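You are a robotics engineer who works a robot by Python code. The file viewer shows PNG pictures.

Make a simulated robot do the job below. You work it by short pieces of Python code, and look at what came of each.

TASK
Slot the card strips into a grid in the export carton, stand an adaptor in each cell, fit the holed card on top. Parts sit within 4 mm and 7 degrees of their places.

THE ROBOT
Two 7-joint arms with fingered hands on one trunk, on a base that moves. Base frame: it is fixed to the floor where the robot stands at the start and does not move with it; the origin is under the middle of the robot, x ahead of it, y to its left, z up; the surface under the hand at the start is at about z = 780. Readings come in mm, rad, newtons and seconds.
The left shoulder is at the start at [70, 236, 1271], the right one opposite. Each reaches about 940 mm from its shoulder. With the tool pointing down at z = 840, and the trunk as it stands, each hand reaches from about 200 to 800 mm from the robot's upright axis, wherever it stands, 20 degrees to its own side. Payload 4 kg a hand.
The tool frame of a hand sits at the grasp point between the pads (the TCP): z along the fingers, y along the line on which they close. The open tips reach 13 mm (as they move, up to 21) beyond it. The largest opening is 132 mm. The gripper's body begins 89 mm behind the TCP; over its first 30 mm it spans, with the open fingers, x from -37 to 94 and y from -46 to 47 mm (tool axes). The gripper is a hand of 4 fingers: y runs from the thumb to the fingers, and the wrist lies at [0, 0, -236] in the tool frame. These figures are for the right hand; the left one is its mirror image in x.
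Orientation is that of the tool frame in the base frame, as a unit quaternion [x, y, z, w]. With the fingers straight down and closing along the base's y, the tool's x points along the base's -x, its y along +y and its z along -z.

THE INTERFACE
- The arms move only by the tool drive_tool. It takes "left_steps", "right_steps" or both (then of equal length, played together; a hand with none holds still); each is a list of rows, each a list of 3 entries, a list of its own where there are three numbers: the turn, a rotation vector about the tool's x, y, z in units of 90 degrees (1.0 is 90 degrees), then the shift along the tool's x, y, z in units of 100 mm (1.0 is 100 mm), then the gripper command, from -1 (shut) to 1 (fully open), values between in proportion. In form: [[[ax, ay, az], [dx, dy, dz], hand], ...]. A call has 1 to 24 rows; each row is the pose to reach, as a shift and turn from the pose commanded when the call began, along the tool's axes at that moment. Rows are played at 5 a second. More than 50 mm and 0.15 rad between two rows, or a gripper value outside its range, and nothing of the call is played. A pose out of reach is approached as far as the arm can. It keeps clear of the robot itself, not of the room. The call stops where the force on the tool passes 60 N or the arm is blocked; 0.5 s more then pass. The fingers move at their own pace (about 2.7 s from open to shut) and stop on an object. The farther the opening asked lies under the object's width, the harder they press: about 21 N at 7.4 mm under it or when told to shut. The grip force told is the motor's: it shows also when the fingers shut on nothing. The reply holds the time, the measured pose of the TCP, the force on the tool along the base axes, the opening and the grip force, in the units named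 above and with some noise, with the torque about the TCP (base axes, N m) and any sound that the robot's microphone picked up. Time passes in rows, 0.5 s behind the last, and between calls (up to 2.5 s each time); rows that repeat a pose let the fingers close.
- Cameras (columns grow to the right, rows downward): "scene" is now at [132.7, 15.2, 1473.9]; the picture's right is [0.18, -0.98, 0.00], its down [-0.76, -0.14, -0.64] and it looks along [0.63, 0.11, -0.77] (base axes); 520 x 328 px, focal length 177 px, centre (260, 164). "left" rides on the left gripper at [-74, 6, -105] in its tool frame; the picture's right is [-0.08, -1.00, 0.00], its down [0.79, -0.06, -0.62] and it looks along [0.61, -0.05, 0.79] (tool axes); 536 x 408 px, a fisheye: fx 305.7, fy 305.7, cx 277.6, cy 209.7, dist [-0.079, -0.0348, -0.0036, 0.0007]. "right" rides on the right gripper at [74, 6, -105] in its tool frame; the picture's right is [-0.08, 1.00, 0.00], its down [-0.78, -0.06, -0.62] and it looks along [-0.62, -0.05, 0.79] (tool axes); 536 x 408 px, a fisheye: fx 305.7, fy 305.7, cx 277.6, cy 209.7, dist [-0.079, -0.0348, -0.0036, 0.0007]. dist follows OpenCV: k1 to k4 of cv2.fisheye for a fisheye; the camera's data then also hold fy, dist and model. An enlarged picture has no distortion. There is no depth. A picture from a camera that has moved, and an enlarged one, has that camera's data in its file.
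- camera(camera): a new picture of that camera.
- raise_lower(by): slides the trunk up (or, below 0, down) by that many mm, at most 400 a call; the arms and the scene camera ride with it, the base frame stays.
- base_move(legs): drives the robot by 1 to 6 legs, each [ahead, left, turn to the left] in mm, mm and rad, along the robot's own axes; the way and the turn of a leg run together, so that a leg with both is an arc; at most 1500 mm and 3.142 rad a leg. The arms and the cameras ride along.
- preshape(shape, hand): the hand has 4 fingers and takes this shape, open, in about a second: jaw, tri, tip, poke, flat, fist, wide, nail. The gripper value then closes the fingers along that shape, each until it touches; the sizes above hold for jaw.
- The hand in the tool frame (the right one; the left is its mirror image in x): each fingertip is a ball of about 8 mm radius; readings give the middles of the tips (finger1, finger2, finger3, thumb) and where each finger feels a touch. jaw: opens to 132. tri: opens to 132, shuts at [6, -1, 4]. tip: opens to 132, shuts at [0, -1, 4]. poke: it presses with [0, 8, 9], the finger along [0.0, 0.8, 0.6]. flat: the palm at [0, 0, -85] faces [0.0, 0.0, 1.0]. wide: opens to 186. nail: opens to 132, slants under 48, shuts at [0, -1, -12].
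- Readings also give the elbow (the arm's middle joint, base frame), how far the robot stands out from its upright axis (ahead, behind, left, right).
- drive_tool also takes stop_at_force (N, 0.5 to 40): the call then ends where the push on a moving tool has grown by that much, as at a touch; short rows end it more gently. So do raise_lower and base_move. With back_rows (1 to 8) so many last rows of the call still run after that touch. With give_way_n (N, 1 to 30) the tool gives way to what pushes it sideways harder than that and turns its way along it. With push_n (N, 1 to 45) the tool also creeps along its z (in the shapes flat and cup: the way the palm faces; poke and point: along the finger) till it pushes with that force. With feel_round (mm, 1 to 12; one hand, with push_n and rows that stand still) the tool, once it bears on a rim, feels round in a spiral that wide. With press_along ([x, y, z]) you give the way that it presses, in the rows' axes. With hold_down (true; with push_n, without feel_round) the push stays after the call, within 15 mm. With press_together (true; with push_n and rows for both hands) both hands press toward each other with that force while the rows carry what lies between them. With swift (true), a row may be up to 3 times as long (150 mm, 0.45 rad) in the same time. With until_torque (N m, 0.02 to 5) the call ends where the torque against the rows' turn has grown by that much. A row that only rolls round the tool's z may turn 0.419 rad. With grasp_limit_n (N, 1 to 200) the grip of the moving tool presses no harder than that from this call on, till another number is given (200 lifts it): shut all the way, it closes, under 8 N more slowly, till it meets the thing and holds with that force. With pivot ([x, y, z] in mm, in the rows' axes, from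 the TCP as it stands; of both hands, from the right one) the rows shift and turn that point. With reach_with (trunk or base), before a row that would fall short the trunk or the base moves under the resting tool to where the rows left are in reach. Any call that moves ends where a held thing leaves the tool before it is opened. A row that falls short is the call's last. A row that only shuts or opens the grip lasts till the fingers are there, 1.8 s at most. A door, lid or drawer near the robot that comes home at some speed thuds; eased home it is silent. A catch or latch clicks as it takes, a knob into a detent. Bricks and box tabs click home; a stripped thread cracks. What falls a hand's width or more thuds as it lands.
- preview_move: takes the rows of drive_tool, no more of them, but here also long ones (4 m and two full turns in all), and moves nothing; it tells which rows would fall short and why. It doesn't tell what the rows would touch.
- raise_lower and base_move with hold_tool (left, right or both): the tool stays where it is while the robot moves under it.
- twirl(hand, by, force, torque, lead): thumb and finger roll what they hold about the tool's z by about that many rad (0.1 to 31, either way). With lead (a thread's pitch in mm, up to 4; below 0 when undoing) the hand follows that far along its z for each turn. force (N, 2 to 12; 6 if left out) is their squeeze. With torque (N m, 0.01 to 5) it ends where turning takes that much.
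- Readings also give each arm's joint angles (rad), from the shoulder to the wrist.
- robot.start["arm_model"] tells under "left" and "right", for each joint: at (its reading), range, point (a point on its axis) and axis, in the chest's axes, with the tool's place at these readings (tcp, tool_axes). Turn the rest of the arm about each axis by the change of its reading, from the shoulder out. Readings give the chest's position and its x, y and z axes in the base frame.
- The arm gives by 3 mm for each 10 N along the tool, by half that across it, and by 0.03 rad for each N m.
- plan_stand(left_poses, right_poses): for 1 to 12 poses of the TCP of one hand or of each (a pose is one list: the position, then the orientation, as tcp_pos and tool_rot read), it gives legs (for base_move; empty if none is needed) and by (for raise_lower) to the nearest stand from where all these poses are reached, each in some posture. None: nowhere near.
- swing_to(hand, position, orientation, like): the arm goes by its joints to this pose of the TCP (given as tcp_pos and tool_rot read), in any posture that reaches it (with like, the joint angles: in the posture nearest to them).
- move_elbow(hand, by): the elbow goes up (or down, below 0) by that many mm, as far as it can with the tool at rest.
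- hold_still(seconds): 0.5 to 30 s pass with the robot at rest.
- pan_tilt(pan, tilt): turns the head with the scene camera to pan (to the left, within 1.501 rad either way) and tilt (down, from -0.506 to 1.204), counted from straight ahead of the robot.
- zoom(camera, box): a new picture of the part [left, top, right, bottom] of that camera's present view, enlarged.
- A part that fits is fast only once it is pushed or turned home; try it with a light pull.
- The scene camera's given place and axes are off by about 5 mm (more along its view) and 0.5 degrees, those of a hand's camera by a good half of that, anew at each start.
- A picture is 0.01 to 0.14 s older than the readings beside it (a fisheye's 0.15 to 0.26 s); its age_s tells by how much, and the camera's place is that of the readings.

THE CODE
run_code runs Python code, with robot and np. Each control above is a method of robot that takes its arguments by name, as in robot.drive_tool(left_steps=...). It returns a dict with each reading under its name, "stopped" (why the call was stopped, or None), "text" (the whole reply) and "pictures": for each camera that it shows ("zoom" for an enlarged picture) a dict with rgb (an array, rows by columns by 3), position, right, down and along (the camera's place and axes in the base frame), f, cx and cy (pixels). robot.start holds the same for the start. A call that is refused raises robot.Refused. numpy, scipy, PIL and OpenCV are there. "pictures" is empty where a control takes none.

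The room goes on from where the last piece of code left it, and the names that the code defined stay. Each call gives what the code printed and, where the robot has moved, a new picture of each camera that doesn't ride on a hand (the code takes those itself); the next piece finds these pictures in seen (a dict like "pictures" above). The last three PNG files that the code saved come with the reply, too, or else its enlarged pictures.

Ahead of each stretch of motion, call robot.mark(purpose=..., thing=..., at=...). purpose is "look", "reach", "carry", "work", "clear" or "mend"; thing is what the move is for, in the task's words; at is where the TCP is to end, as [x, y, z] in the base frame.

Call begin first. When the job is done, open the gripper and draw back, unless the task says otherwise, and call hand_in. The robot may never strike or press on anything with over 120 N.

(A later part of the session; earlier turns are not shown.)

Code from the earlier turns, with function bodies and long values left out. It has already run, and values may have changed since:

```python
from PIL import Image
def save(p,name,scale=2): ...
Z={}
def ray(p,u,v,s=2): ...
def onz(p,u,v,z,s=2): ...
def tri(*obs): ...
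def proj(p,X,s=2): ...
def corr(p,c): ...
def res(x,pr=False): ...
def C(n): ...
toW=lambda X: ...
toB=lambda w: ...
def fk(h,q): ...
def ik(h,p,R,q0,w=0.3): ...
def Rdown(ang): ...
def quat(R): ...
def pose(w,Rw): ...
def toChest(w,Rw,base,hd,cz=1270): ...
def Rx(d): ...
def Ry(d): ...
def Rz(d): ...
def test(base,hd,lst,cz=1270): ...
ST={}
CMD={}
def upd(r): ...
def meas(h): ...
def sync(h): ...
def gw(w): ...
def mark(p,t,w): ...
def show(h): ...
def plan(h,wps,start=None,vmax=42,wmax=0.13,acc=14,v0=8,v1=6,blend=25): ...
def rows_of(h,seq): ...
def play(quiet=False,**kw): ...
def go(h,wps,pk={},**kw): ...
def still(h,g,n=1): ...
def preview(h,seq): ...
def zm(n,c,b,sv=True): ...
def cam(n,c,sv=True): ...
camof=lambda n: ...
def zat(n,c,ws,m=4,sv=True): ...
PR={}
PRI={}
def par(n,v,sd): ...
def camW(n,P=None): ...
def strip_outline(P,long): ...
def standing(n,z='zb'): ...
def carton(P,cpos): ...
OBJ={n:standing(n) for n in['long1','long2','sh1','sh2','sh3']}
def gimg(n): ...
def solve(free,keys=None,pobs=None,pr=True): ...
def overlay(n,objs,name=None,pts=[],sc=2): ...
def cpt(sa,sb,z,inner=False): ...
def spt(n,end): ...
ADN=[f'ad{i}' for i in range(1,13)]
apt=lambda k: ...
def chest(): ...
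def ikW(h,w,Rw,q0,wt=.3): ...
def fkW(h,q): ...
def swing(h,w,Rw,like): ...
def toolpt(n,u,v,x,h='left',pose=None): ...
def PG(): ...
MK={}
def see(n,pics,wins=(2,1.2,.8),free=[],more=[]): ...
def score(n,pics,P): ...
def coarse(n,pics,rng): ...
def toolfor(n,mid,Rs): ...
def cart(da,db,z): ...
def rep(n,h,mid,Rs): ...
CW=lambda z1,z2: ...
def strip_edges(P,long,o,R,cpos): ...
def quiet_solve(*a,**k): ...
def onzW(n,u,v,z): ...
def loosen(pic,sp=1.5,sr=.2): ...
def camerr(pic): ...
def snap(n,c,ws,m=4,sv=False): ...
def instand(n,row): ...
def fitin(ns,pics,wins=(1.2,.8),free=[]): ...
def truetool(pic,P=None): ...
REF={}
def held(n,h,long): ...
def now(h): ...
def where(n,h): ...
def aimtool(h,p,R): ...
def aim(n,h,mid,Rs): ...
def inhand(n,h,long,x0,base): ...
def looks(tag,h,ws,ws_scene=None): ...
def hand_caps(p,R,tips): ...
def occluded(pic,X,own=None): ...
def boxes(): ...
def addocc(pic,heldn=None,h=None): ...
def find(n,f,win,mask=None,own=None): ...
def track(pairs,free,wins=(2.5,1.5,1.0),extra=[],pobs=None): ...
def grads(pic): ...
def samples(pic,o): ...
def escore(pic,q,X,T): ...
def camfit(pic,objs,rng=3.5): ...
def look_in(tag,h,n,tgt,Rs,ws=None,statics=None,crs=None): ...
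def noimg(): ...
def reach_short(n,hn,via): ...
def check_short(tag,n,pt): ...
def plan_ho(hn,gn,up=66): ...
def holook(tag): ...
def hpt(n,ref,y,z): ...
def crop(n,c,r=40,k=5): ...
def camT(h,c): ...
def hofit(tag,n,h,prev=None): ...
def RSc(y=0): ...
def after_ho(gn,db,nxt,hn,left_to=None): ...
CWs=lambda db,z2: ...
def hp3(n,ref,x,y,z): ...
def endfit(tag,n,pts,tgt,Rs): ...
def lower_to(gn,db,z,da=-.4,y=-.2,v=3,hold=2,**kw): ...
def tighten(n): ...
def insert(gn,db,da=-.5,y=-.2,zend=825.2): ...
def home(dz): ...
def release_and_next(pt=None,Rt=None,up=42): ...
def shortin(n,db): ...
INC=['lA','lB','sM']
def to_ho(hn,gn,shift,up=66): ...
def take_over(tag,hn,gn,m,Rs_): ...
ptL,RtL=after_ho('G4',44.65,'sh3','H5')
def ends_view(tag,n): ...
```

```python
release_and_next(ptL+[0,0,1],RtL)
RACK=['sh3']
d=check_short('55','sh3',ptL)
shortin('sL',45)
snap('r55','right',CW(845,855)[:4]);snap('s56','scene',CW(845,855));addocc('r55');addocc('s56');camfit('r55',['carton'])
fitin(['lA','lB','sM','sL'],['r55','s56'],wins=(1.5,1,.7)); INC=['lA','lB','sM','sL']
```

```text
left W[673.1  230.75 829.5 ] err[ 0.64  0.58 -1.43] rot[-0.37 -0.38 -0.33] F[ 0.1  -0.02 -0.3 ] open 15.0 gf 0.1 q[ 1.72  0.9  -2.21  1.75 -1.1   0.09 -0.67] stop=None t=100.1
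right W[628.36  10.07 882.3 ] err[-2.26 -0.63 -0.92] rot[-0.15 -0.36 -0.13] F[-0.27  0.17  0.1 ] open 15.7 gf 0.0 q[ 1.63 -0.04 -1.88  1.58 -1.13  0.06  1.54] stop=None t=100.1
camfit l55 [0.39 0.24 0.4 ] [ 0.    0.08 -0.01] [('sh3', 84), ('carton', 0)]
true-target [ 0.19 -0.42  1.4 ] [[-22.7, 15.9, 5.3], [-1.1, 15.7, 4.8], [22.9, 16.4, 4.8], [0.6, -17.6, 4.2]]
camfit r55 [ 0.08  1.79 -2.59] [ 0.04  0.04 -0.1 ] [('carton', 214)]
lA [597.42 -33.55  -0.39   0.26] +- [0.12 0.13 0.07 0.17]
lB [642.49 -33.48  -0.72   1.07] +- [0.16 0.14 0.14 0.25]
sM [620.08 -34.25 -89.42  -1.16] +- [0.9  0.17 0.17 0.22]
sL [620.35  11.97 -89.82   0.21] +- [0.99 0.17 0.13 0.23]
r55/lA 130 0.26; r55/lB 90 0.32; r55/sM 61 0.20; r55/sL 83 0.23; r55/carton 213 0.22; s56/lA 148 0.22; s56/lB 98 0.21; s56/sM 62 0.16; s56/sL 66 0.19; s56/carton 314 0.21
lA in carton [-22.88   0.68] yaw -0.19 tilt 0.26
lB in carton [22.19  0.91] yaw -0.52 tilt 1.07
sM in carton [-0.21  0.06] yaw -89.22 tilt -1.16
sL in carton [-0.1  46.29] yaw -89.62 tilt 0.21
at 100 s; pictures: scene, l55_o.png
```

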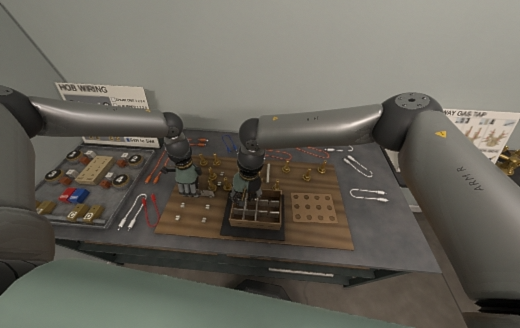

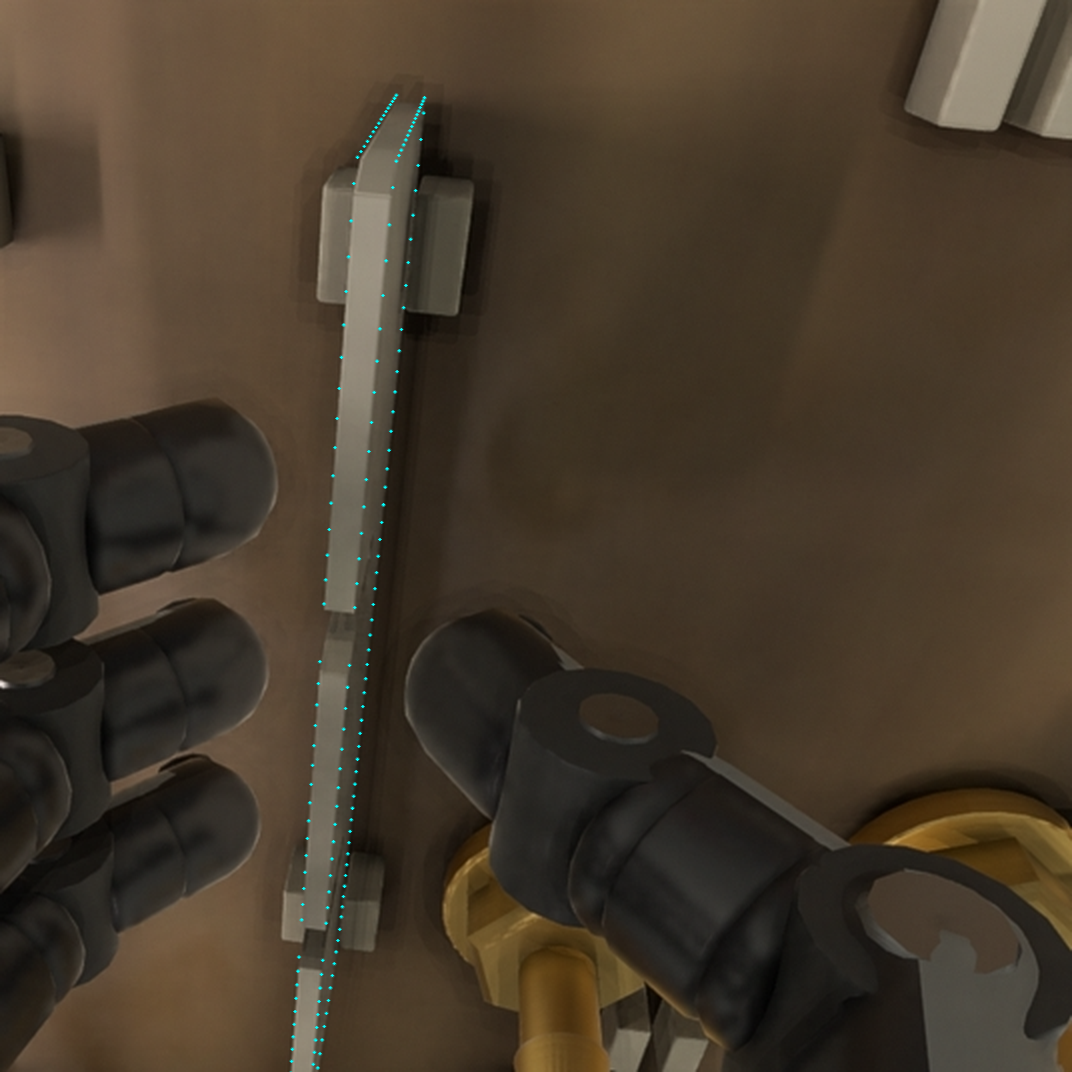

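```python
sl,*_=plan_ho('H5','G5',84)
pts=np.array([p+R@(PR['H5'][:3]+[s,0,zz]) for p,R,g in sl for s in np.linspace(-65,65,14) for zz in(-23,23)])
for k in['ad1','ad2','ad3']:
    d=np.hypot(np.maximum(np.linalg.norm(pts[:,:2]-PR[k],axis=1)-7,0),np.maximum(pts[:,2]-859,0));print(k,d.min())
to_ho('H5','G5',[0,0,-1],up=84)
PR['H5']=np.array([10,-2.6,18.8,6.8,.3,0]);PRI['H5']=(PR['H5'].copy(),PRI['H5'][1])
m,Rs_=hofit('57','H5','left')
overlay('r57',['H5@r57'])
```

```text
ad1 27.492330162027145
ad2 60.4241969906076
ad3 88.66600169254528
  | left_touch: [[-22.9, 1.3, 5.8], [-0.3, 1.1, 5.8], [23.1, 0.5, 4.6], [-0.5, -2.2, 4.6]]
left W[673.34 230.48 829.4 ] err[ 0.89  0.31 -0.53] rot[-0.37 -0.38 -0.33] F[0.22 0.46 0.7 ] open 0.2 gf 7.1 q[ 1.72  0.9  -2.21  1.75 -1.1   0.09 -0.67] stop=None t=101.0
21 20
left W[607.67  67.91 984.3 ] err[-1.83 -0.28 -1.25] rot[-0.24 -0.16 -0.35] F[ 0.65  0.15 -0.1 ] open 0.2 gf 15.0 q[ 0.45  1.26 -1.17  1.81  0.05  1.07  0.87] stop=None t=106.1
right W[629.26   4.91 986.6 ] err[-2.04 -1.08  0.86] rot[-0.16 -0.28  0.11] F[0.14 0.17 0.1 ] open 15.8 gf 0.1 q[ 0.91  0.64 -1.6   1.7   0.07  0.65  0.93] stop=None t=106.1
  | left_touch: [[-23.8, 0.8, 4.2], [-0.2, 1.0, 5.1], [23.5, 0.5, 4.0], [-0.4, -1.6, 4.1]]
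camfit r57 [0.01 0.02 1.52] [0.04 0.06 0.01] [('H5@r57', 62)]
H5 [10.28 -2.73 18.99  7.93  0.06 -0.54] +- [1.18 0.08 1.   0.12 0.2  0.06]
l57/H5@l57 87 0.28; r57/H5@r57 62 0.42; s57/H5@s57 108 0.48
strip [618.58  52.01 985.23] in right tool [12.45 -7.14 47.41] [ 5.44 -0.45  0.56]
true-cmd [-1.09  3.06  0.03] [-0.18 -1.86  1.4 ] true-read [0.73 3.34 1.28] [ 1.85 -0.78  0.54]
at 106 s; pictures: scene, r57_o.png
```

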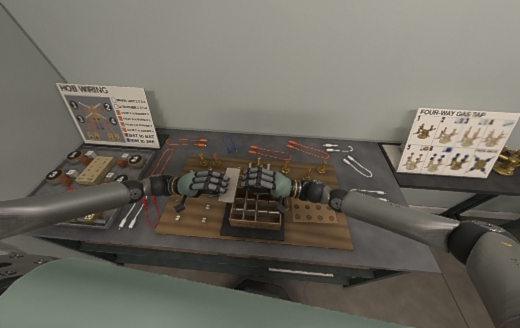

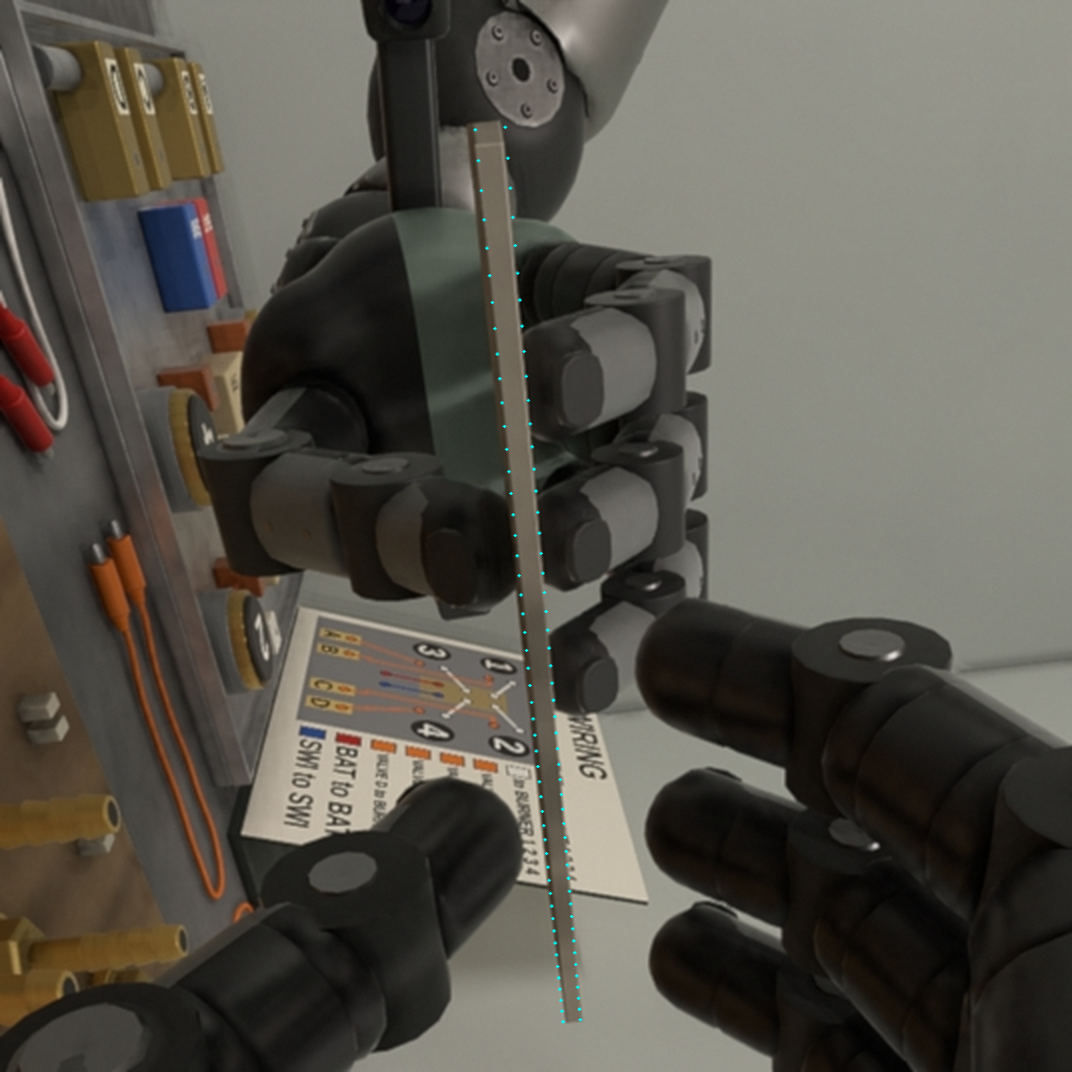

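```python
take_over('58','H5','G5',m,Rs_)
snap('s59','scene',[[700,270,859],[700,40,789],[870,270,859],[870,40,859]],sv=True)
overlay('s59',[],pts=[apt(k)(PR) for k in ADN])
```

```text
right W[629.3   32.07 986.3 ] err[-0.66 -1.11  2.2 ] rot[-0.28 -0.    0.1 ] F[-0.49  0.53 -0.2 ] open 15.8 gf 0.2 q[ 0.88  0.58 -1.59  1.67  0.08  0.62  0.93] stop=None t=107.3
  | left_touch: [[-23.4, 1.1, 3.7], [-0.2, 1.4, 5.0], [22.5, 0.8, 3.4], [0.4, -1.9, 4.3]]
camfit r58 [ 0.45 -1.95  2.44] [ 0.    0.37 -0.01] [('H5@r58', 91)]
H5 [10.51 -2.78 19.06  7.97  0.13 -0.5 ] +- [1.18 0.08 0.99 0.11 0.21 0.06]
l58/H5@l58 87 0.19; r58/H5@r58 91 0.31; s58/H5@s58 74 0.26
strip [619.32  52.23 984.42] in right tool [ 9.85 -3.11 21.89] [ 6.63  0.17 -0.62]
true-cmd [-0.59  3.35 -0.76] [-0.91 -3.13  0.38] true-read [0.97 3.8  0.49] [-0.25 -2.01 -1.82]
last correction [1.5  1.5  0.23]
right W[629.24  34.35 984.  ] err[-2.22 -0.33 -0.33] rot[ 0.02 -0.17  0.01] F[-1.05  0.36 -0.7 ] open 0.0 gf 15.5 q[ 0.88  0.57 -1.59  1.66  0.09  0.63  0.91] stop=None t=109.0
  | left_touch: [[-23.4, 1.2, 3.7], [-0.1, 0.7, 5.1], [22.7, 1.0, 4.8], [0.0, -2.1, 3.2]]
  | right_touch: [[23.2, 1.2, 5.0], [0.3, 1.1, 5.2], [-23.0, 1.5, 3.8], [-0.1, -1.8, 3.4]]
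left W[608.01  67.62 984.4 ] err[-1.49 -0.57 -1.15] rot[-0.24 -0.16 -0.35] F[0.14 0.17 0.7 ] open 0.2 gf 15.1 q[ 0.45  1.26 -1.17  1.81  0.04  1.07  0.87] stop=None t=109.0
at 109 s; pictures: scene, none.png, s59.png, s59_o.png
```

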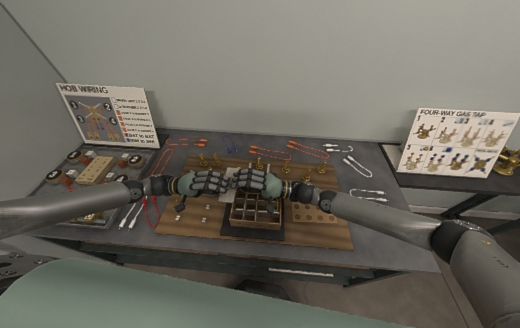

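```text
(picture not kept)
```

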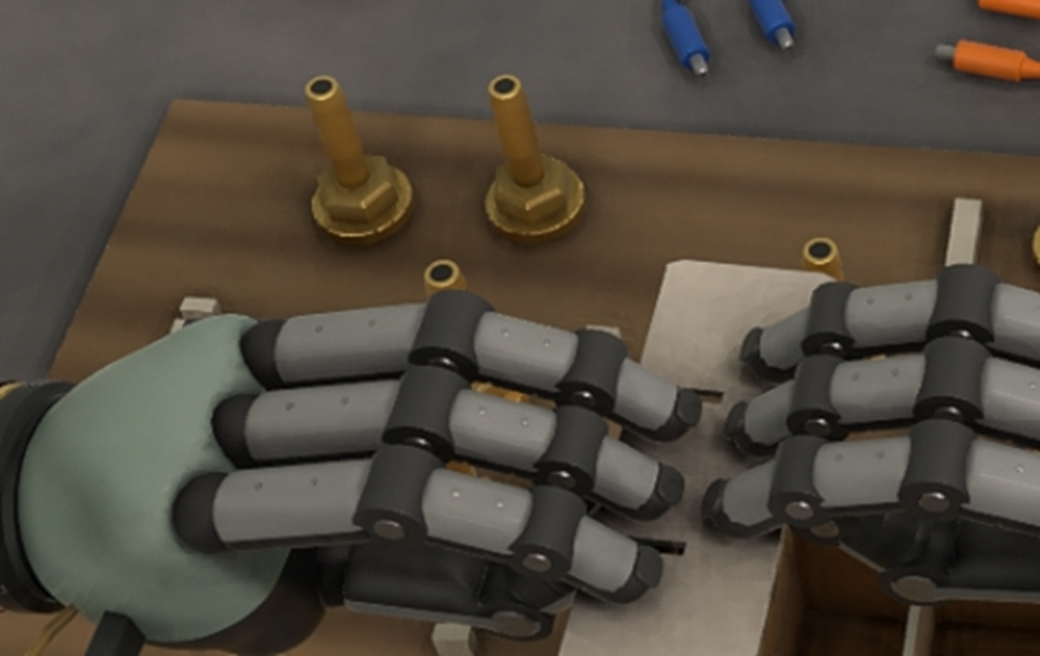

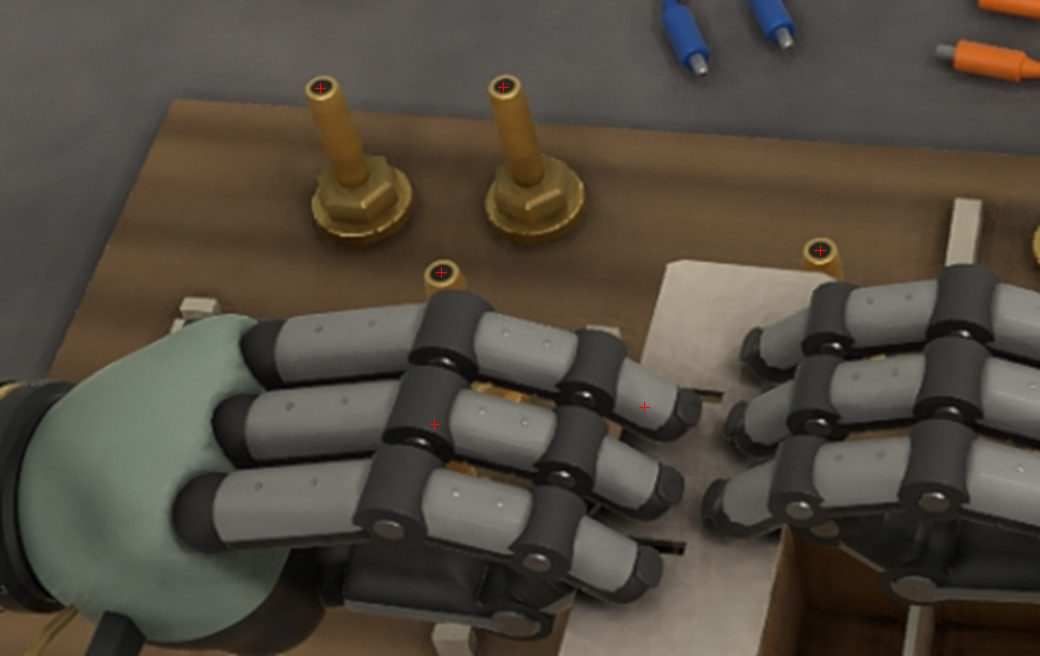

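```python
ZT=PR['zb'][0]+PR['adh'][0]; print('adaptor top',ZT,[(k,PR[k]) for k in ADN])
RA={'left':Rdown(180)@Rx(-4),'right':Rdown(90)@Rx(-4)}
def adgrip(h,k):  # TCP for a pinch 6.5 mm under the stem's top
    return np.r_[PR[k],ZT-6.5]-RA[h]@[0,-.8,4]
def left_to(pL,RL):
    pt=adgrip('left','ad2')
    return plan('left',[(pL+[0,34,0],None,gw(16),20),(pt+[0,8,70],RA['left'],gw(26),42),(pt+[0,0,32],RA['left'],gw(26),20)],blend=22,v1=6,wmax=.146),pt,RA['left']
ptL,RtL=after_ho('G5',-44.2,None,None,left_to)
look_in('60','right','G5',cart(-.5,-44.2,885),RSc(.3),ws=CWs(-40,908),crs=[1.5,2,1.5,3,1.5,1.5])
ends_view('60','G5')
```

```text
adaptor top 858.740003944124 [('ad1', array([710.54, 172.31])), ('ad2', array([723.76, 106.84])), ('ad3', array([771.7 , 186.58])), ('ad4', array([850.59, 252.73])), ('ad5', array([857.84, 187.15])), ('ad6', array([793.58,  60.76])), ('ad7', array([855.16, -23.65])), ('ad8', array([773.69, -27.57])), ('ad9', array([ 734.03, -110.38])), ('ad10', array([ 846.41, -154.44])), ('ad11', array([ 809.19, -249.25])), ('ad12', array([ 855.51, -325.6 ]))]
  | right_touch: [[23.8, 1.4, 4.5], [-0.3, 0.7, 4.7], [-22.6, 1.4, 4.3], [0.6, -2.4, 3.9]]
20 21
left W[722.11 104.55 886.2 ] err[-1.14 -2.28 -2.09] rot[-0.12 -0.15 -0.37] F[-0.18  0.97  0.8 ] open 26.1 gf 0.0 q[ 1.78  0.61 -2.12  1.68 -1.15  0.19 -0.44] stop=None t=115.4
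right W[629.29 -78.58 904.4 ] err[-1.91 -0.47  0.1 ] rot[ 0.08 -0.17 -0.16] F[-0.19 -0.78  0.2 ] open 0.0 gf 15.4 q[ 1.68  0.21 -1.88  1.8  -1.15  0.05  1.51] stop=None t=115.4
  | right_touch: [[23.3, 1.8, 4.1], [-0.1, 0.8, 4.4], [-22.6, 2.2, 3.6], [0.9, -1.8, 3.5]]
camfit r60 [ 1.19  2.15 -1.54] [-0.06 -0.27 -0.1 ] [('carton', 122), ('lA', 82), ('lB', 36), ('sM', 61), ('sL', 80)]
coarse [11.85 -3.2  17.74  7.88 -0.06 -1.22] 1789
G5 [11.76 -2.98 18.26  7.39 -0.72 -1.29] +- [0.95 0.09 1.01 0.12 1.08 0.06]
r60/G5@r60 93 0.20; s60/G5@s60 75 0.29; r60/carton 122 0.24; r60/lA 79 0.37; r60/lB 35 0.78; r60/sM 60 0.21; r60/sL 80 0.22; s60/carton 323 0.19; s60/lA 130 0.22; s60/lB 102 0.85; s60/sM 61 0.17; s60/sL 92 0.17
G5 mid [619.22 -78.51 886.36] off [-0.41  0.01  1.36] rot off [-0.39 -0.74  0.71]
true-read [1.71 0.71 0.44] true-cmd [-0.2   0.24  0.54]
at 115 s; pictures: scene, re60_o.png, rf60_o.png, se60_o.png
```

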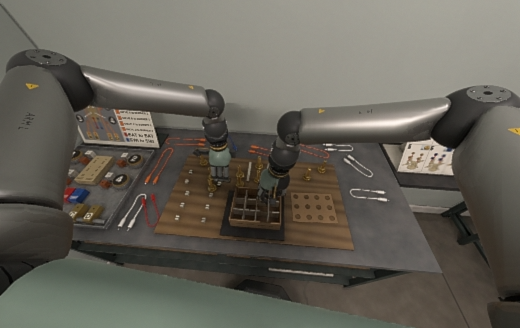

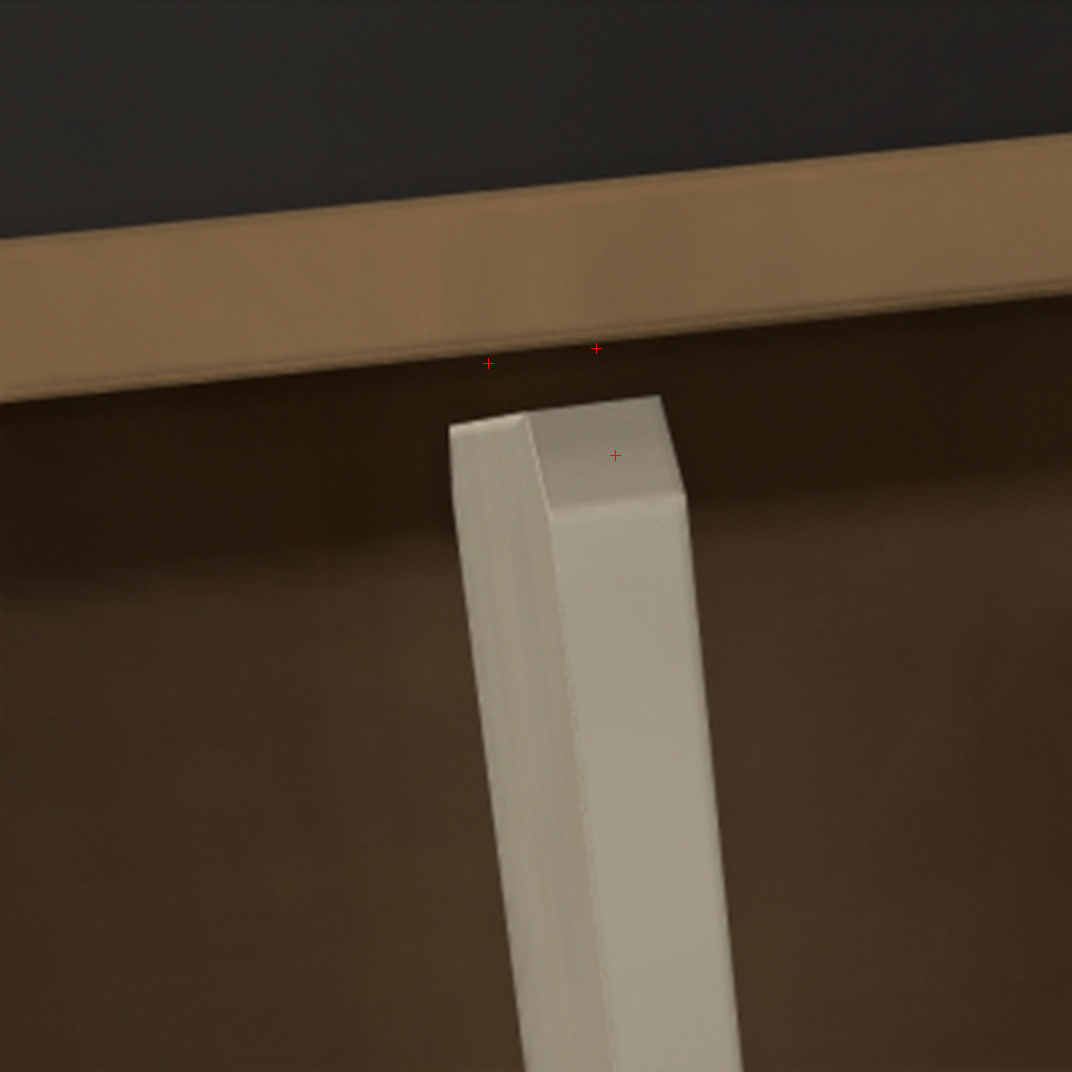

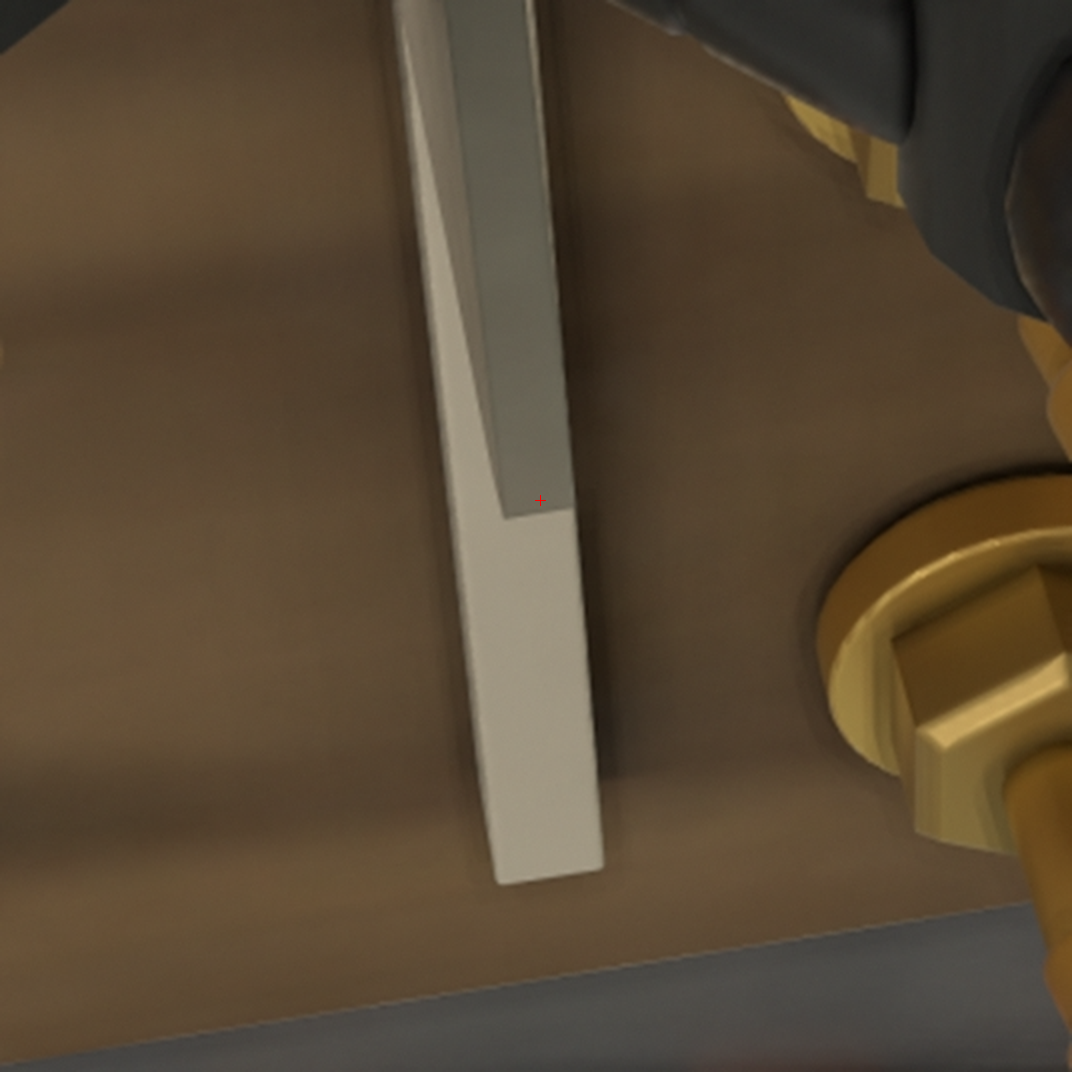

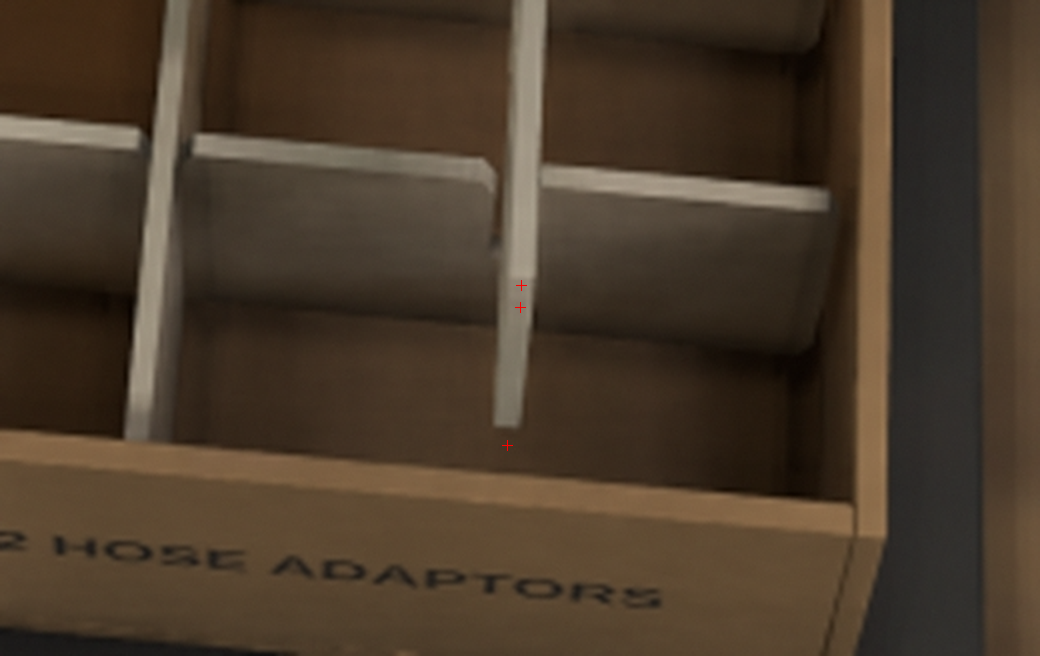

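```python
endfit('60','G5',[('re','ch',619,502),('re','top',594,404),('re','botL',450,427),('rf','far',539,512),('se','ch',522,277),('se','bot',508,426)],cart(-.2,-44.2,885),RSc(.3))
tighten('G5')
lower_to('G5',-44.3,873,da=-.5,y=.3,stop_at_force=3)
look_in('61','right','G5',cart(-.2,-44.2,872),RSc(.3),ws=CWs(-40,895))
overlay('r61',['G5@r61','carton']+INC)
```

```text
G5 [10.6  -3.   19.03  7.24 -1.36 -1.31] +- [0.03 0.04 0.12 0.07 0.07 0.03]
r60/G5@r60 93 0.24; r60/carton 122 0.47; r60/lA 79 0.19; r60/lB 35 0.69; r60/sM 60 0.29; r60/sL 80 0.24; s60/G5@s60 75 0.35; s60/carton 323 0.19; s60/lA 130 0.20; s60/lB 102 0.90; s60/sM 61 0.20; s60/sL 92 0.16; re60/(619, 502) 2 3.16; re60/(594, 404) 2 3.52; se60/(508, 426) 2 5.96
G5 mid [620.56 -78.43 885.72] off [0.62 0.09 0.72] rot off [-0.27 -1.2   0.71]
true-cmd [0.04 0.27 0.63]
right W[629.15 -78.33 891.7 ] err[-1.55  0.19  0.35] rot[-0.03  0.03 -0.06] F[ 0.29 -0.48 -1.6 ] open 0.0 gf 14.8 q[ 1.66  0.21 -1.89  1.77 -1.14  0.05  1.49] stop=None t=117.6
  | right_touch: [[23.2, 1.0, 5.1], [-0.2, 0.8, 4.2], [-23.0, 0.1, 3.4], [0.7, -1.8, 4.1]]
camfit r61 [ 1.18  1.6  -0.34] [-0.16 -0.31 -0.1 ] [('carton', 118), ('lA', 85), ('lB', 29), ('sM', 61), ('sL', 63)]
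G5 [10.62 -2.22 18.99  6.97 -1.34 -1.08] +- [0.25 0.05 0.25 0.12 0.2  0.06]
r61/G5@r61 92 0.24; s61/G5@s61 75 0.32; r61/carton 118 0.39; r61/lA 84 0.45; r61/lB 32 0.62; r61/sM 60 0.23; r61/sL 63 0.30; s61/carton 319 0.20; s61/lA 123 0.24; s61/lB 92 0.62; s61/sM 55 0.15; s61/sL 91 0.14
G5 mid [619.59 -77.29 872.87] off [-0.35  1.23  0.87] rot off [ 0.18  0.03 -0.11]
true-read [1.53 0.69 0.02] true-cmd [-0.01  0.88  0.37]
at 118 s; pictures: scene, r61_o.png
```

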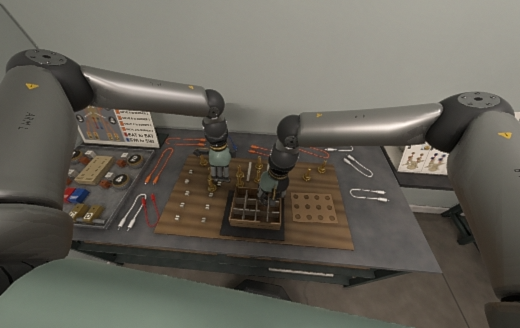

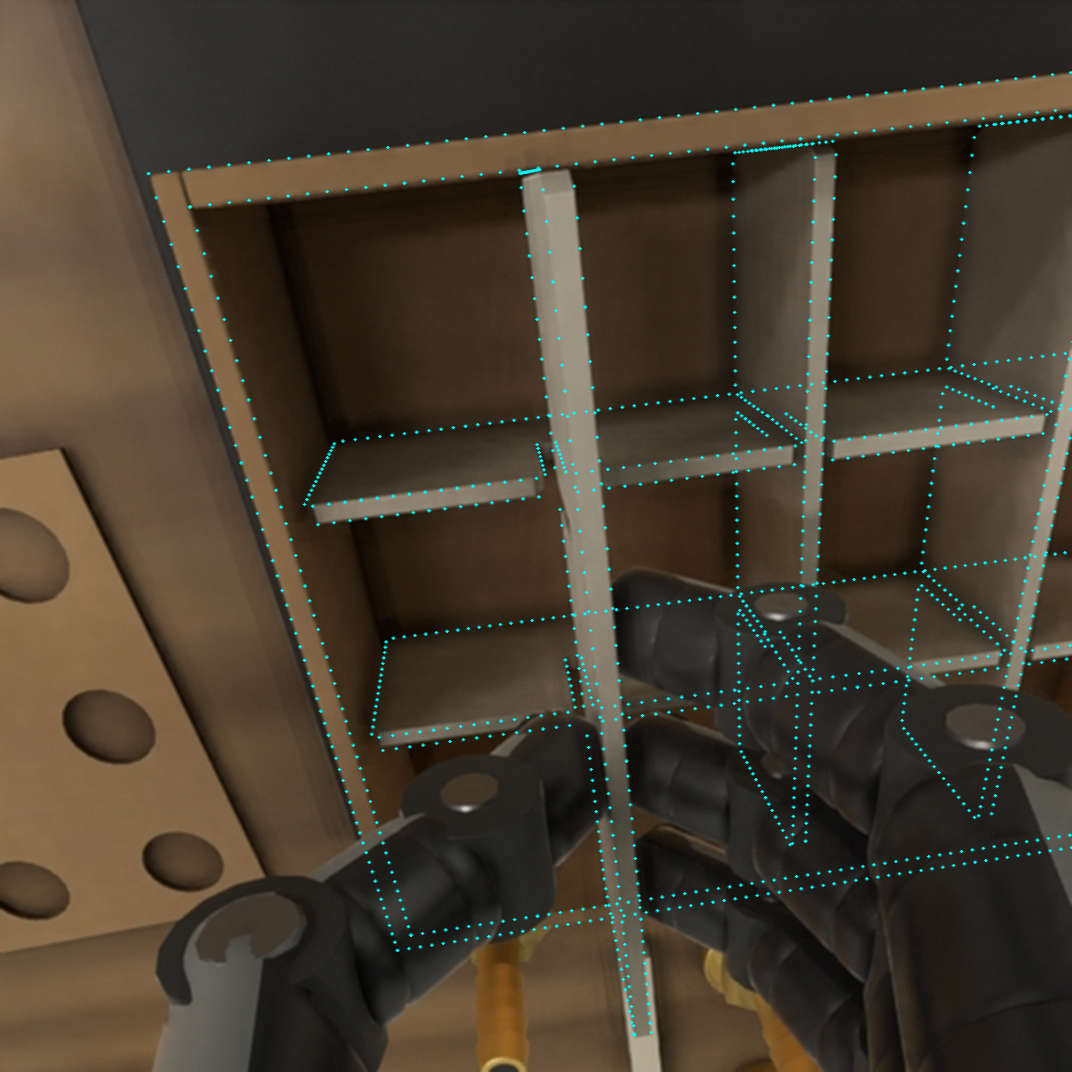

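```python
insert('G5',-44.5,da=-.3,y=.3,zend=824.2)
look_in('62','right','G5',cart(-.2,-44.2,824.2),RSc(.3),ws=CWs(-40,855))
overlay('r62',['G5@r62','carton']+INC)
```

```text
20
right W[630.44 -80.19 843.9 ] err[-0.49 -0.23  1.21] rot[ 0.15  0.05 -0.18] F[-0.46  0.22  0.3 ] open 0.0 gf 15.4 q[ 1.59  0.18 -1.96  1.71 -1.06  0.    1.45] stop=None t=122.2
  | right_touch: [[22.9, 1.1, 4.8], [0.0, 0.8, 3.6], [-23.3, 0.6, 4.3], [-0.1, -1.6, 3.6]]
[-0.09, 0.21, -0.13]
camfit r62 [ 0.19  2.37 -0.19] [-0.16  0.13 -0.01] [('carton', 135), ('lA', 71), ('lB', 15), ('sM', 44), ('sL', 45)]
G5 [10.61 -2.43 19.01  7.11 -1.35 -1.02] +- [0.25 0.07 0.25 0.17 0.2  0.08]
r62/G5@r62 84 0.15; s62/G5@s62 44 0.33; r62/carton 135 0.28; r62/lA 67 1.21; r62/lB 13 0.97; r62/sM 43 0.52; r62/sL 45 0.77; s62/carton 298 0.32; s62/lA 104 0.72; s62/lB 60 0.68; s62/sM 29 1.24; s62/sL 47 1.21
G5 mid [620.11 -79.04 824.88] off [ 0.18 -0.52  0.68] rot off [-0.02  0.45 -0.12]
true-read [ 0.89  1.04 -0.22] true-cmd [0.41 0.81 1.  ]
at 122 s; pictures: scene, r62_o.png
```

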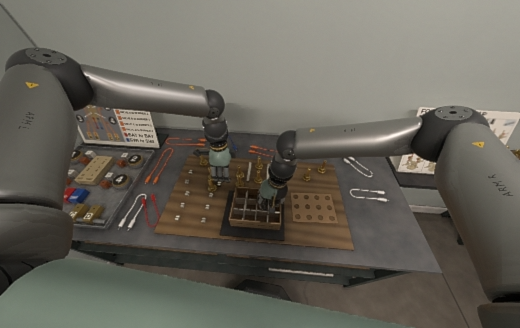

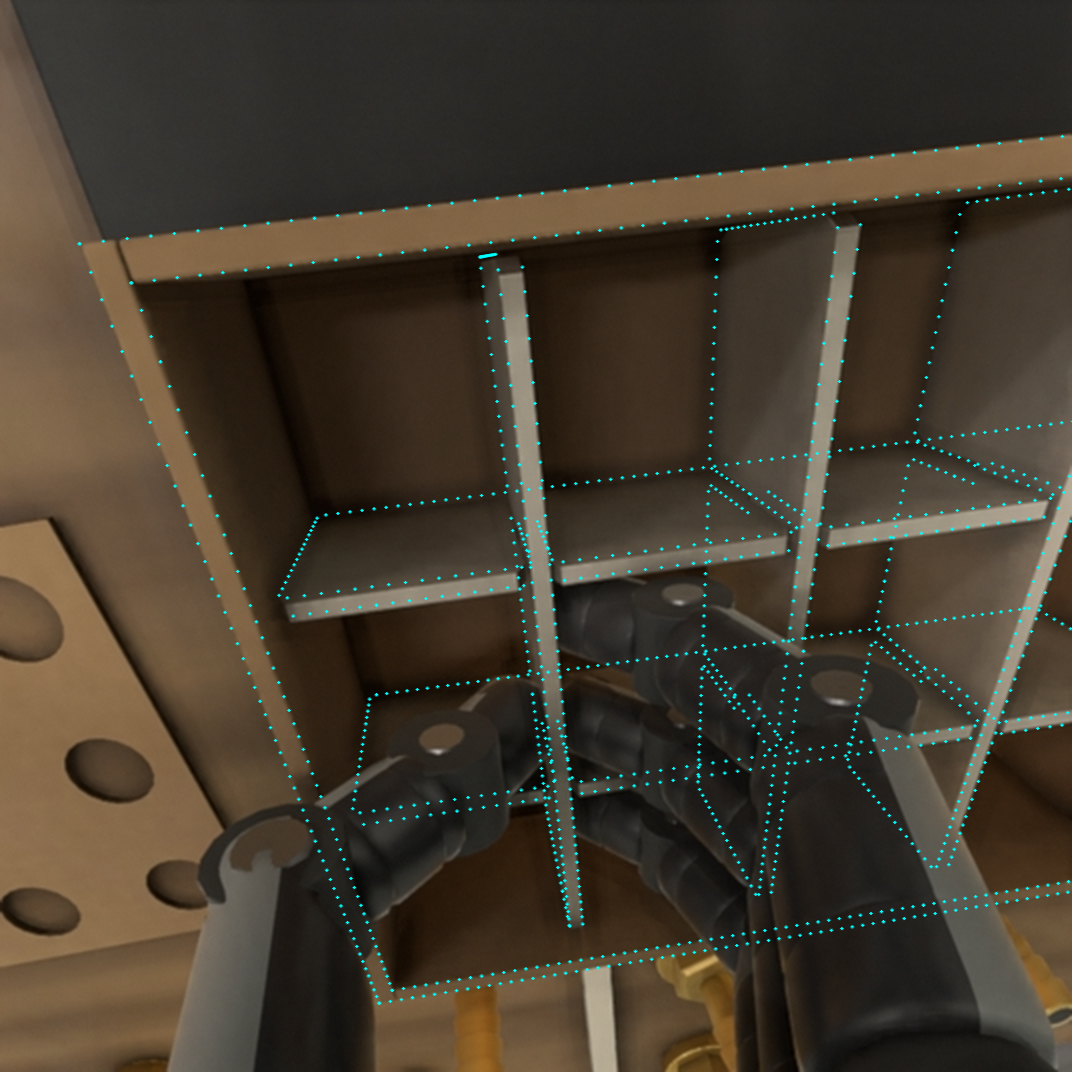

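```python
home(1.8)
p,R=CMD['right']; ptR=adgrip('right','ad11'); mark('clear','short card strip',ptR+[0,0,36])
sr=[(p,R,gw(w)) for w in(5,11,11)]+plan('right',[(p+[0,0,16],None,gw(11),6),(p+[0,0,60],None,gw(26),22),(ptR+[0,0,58],RA['right'],gw(26),40),(ptR+[0,0,36],None,gw(26),14)],v0=3,v1=4,blend=20)
print(len(sr)); play(right=sr)
shortin('sR',-44.5)
snap('s63','scene',CW(845,855));addocc('s63')
fitin(['lA','lB','sM','sL','sR'],['s63'],wins=(1.5,1,.7)); INC=['lA','lB','sM','sL','sR']
save(Z['s63'],'s63.png')
t=apt('ad2')(PR); snap('l63','left',[t+[22,22,-70],t+[-22,-22,-70],t+[20,0,30],t+[-20,0,30],t+[0,-20,20]]); REF['left']='l63'
overlay('l63',[],pts=[t]+[now('left')[0]+now('left')[1]@x for x in np.array(ST['left_fingertips'])])
```

```text
STOPPED stopped in row 4 (right hand): the force on the tool changed by as much as was asked; the commanded pose now lies on the row's line, as far along as the tool got
right W[631.8  -80.11 843.4 ] err[0. 0. 0.] rot[0. 0. 0.] F[-0.77 -0.22 -0.1 ] open 0.0 gf 15.2 q[ 1.59  0.19 -1.96  1.71 -1.06  0.    1.45] stop=stopped in row 4 (right hand): the force on the tool changed by as much as was asked; the commanded pose now lies on the row's line, as far along as the tool got t=123.6
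  | right_touch: [[22.9, 0.4, 4.8], [0.3, 1.6, 4.1], [-23.4, 0.4, 4.3], [0.6, -2.8, 4.2]]
None
17
right W[ 808.21 -251.99  892.8 ] err[-0.97 -3.25  0.51] rot[ 0.27 -0.05 -0.02] F[ 0.23  1.38 -0.1 ] open 26.4 gf 0.2 q[ 1.71  0.27 -2.1   1.16 -1.1   0.35  0.86] stop=None t=128.3
lA [597.24 -33.38  -1.15  -0.55] +- [0.21 0.18 0.11 0.31]
lB [643.3  -33.69   0.15   0.15] +- [0.17 0.18 0.1  0.23]
sM [621.44 -32.5  -89.62   0.1 ] +- [1.7  0.2  0.18 0.31]
sL [620.53  11.14 -89.98   0.1 ] +- [0.93 0.2  0.12 0.27]
sR [619.97 -77.68 -91.83   0.36] +- [1.99 0.3  0.15 0.4 ]
s63/lA 88 0.47; s63/lB 134 0.22; s63/sM 46 0.23; s63/sL 93 0.16; s63/sR 56 0.70; s63/carton 428 0.29
lA in carton [-23.06   0.86] yaw -0.95 tilt -0.55
lB in carton [23.    0.71] yaw 0.35 tilt 0.15
sM in carton [1.14 1.82] yaw -89.42 tilt 0.1
sL in carton [ 0.07 45.46] yaw -89.78 tilt 0.1
sR in carton [ -0.18 -43.37] yaw -91.63 tilt 0.36
at 128 s; pictures: scene, s63.png, l63_o.png
```

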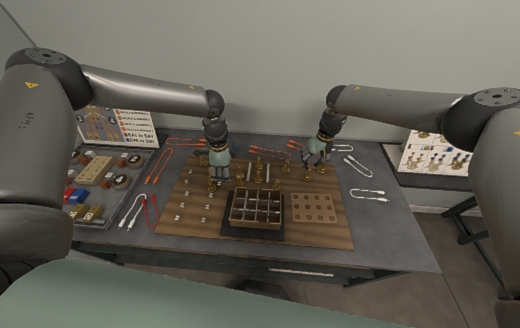

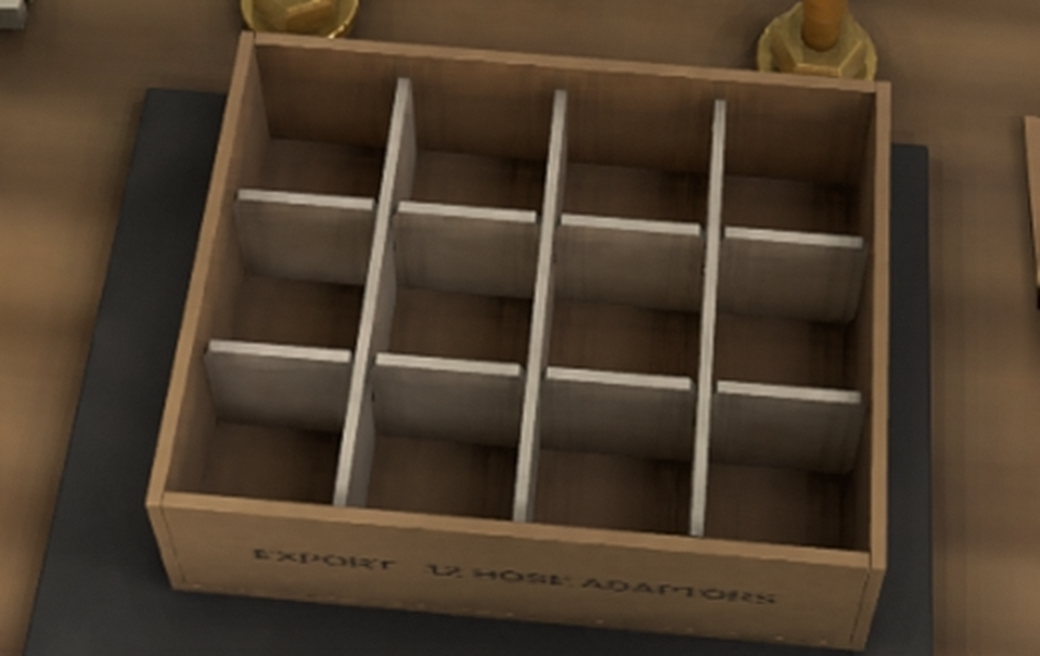

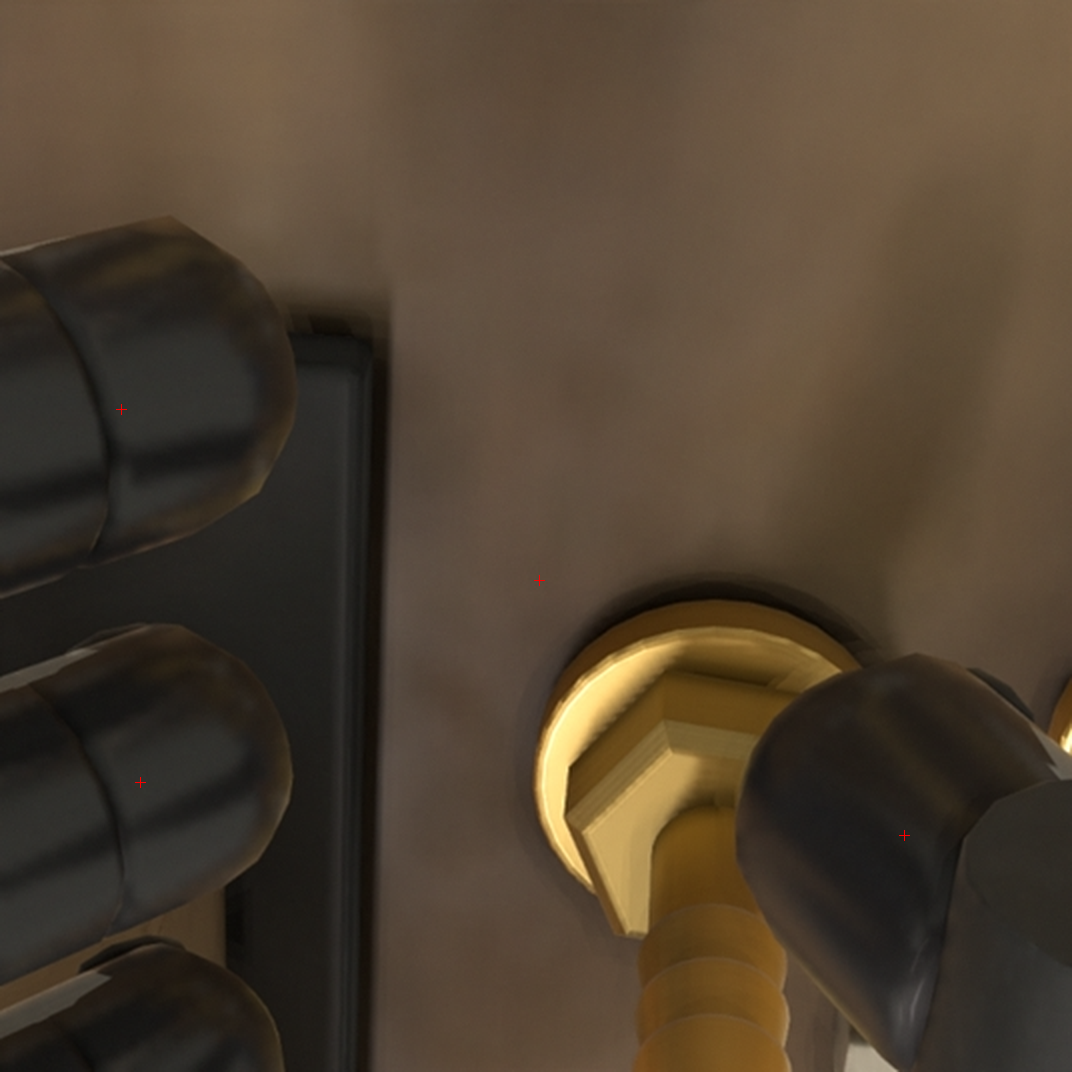

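```python
snap('s64','scene',[[690,270,859],[690,-60,789],[870,270,859],[870,-60,859]])
overlay('s64',[],pts=[apt(k)(PR) for k in ADN])
cam('l64','left');Z['l64']['pg']=Z['l63']['pg']
overlay('l64',[],pts=[apt(k)(PR) for k in ADN])
ims=[np.array(Image.fromarray(Z[k]['rgb'])) for k in['s50','s57','s58','s60']]
Image.fromarray(np.vstack([np.hstack(ims[:2]),np.hstack(ims[2:])])).save('hist.png')
```

```text
at 128 s; pictures: l64.png, l64_o.png, hist.png
```

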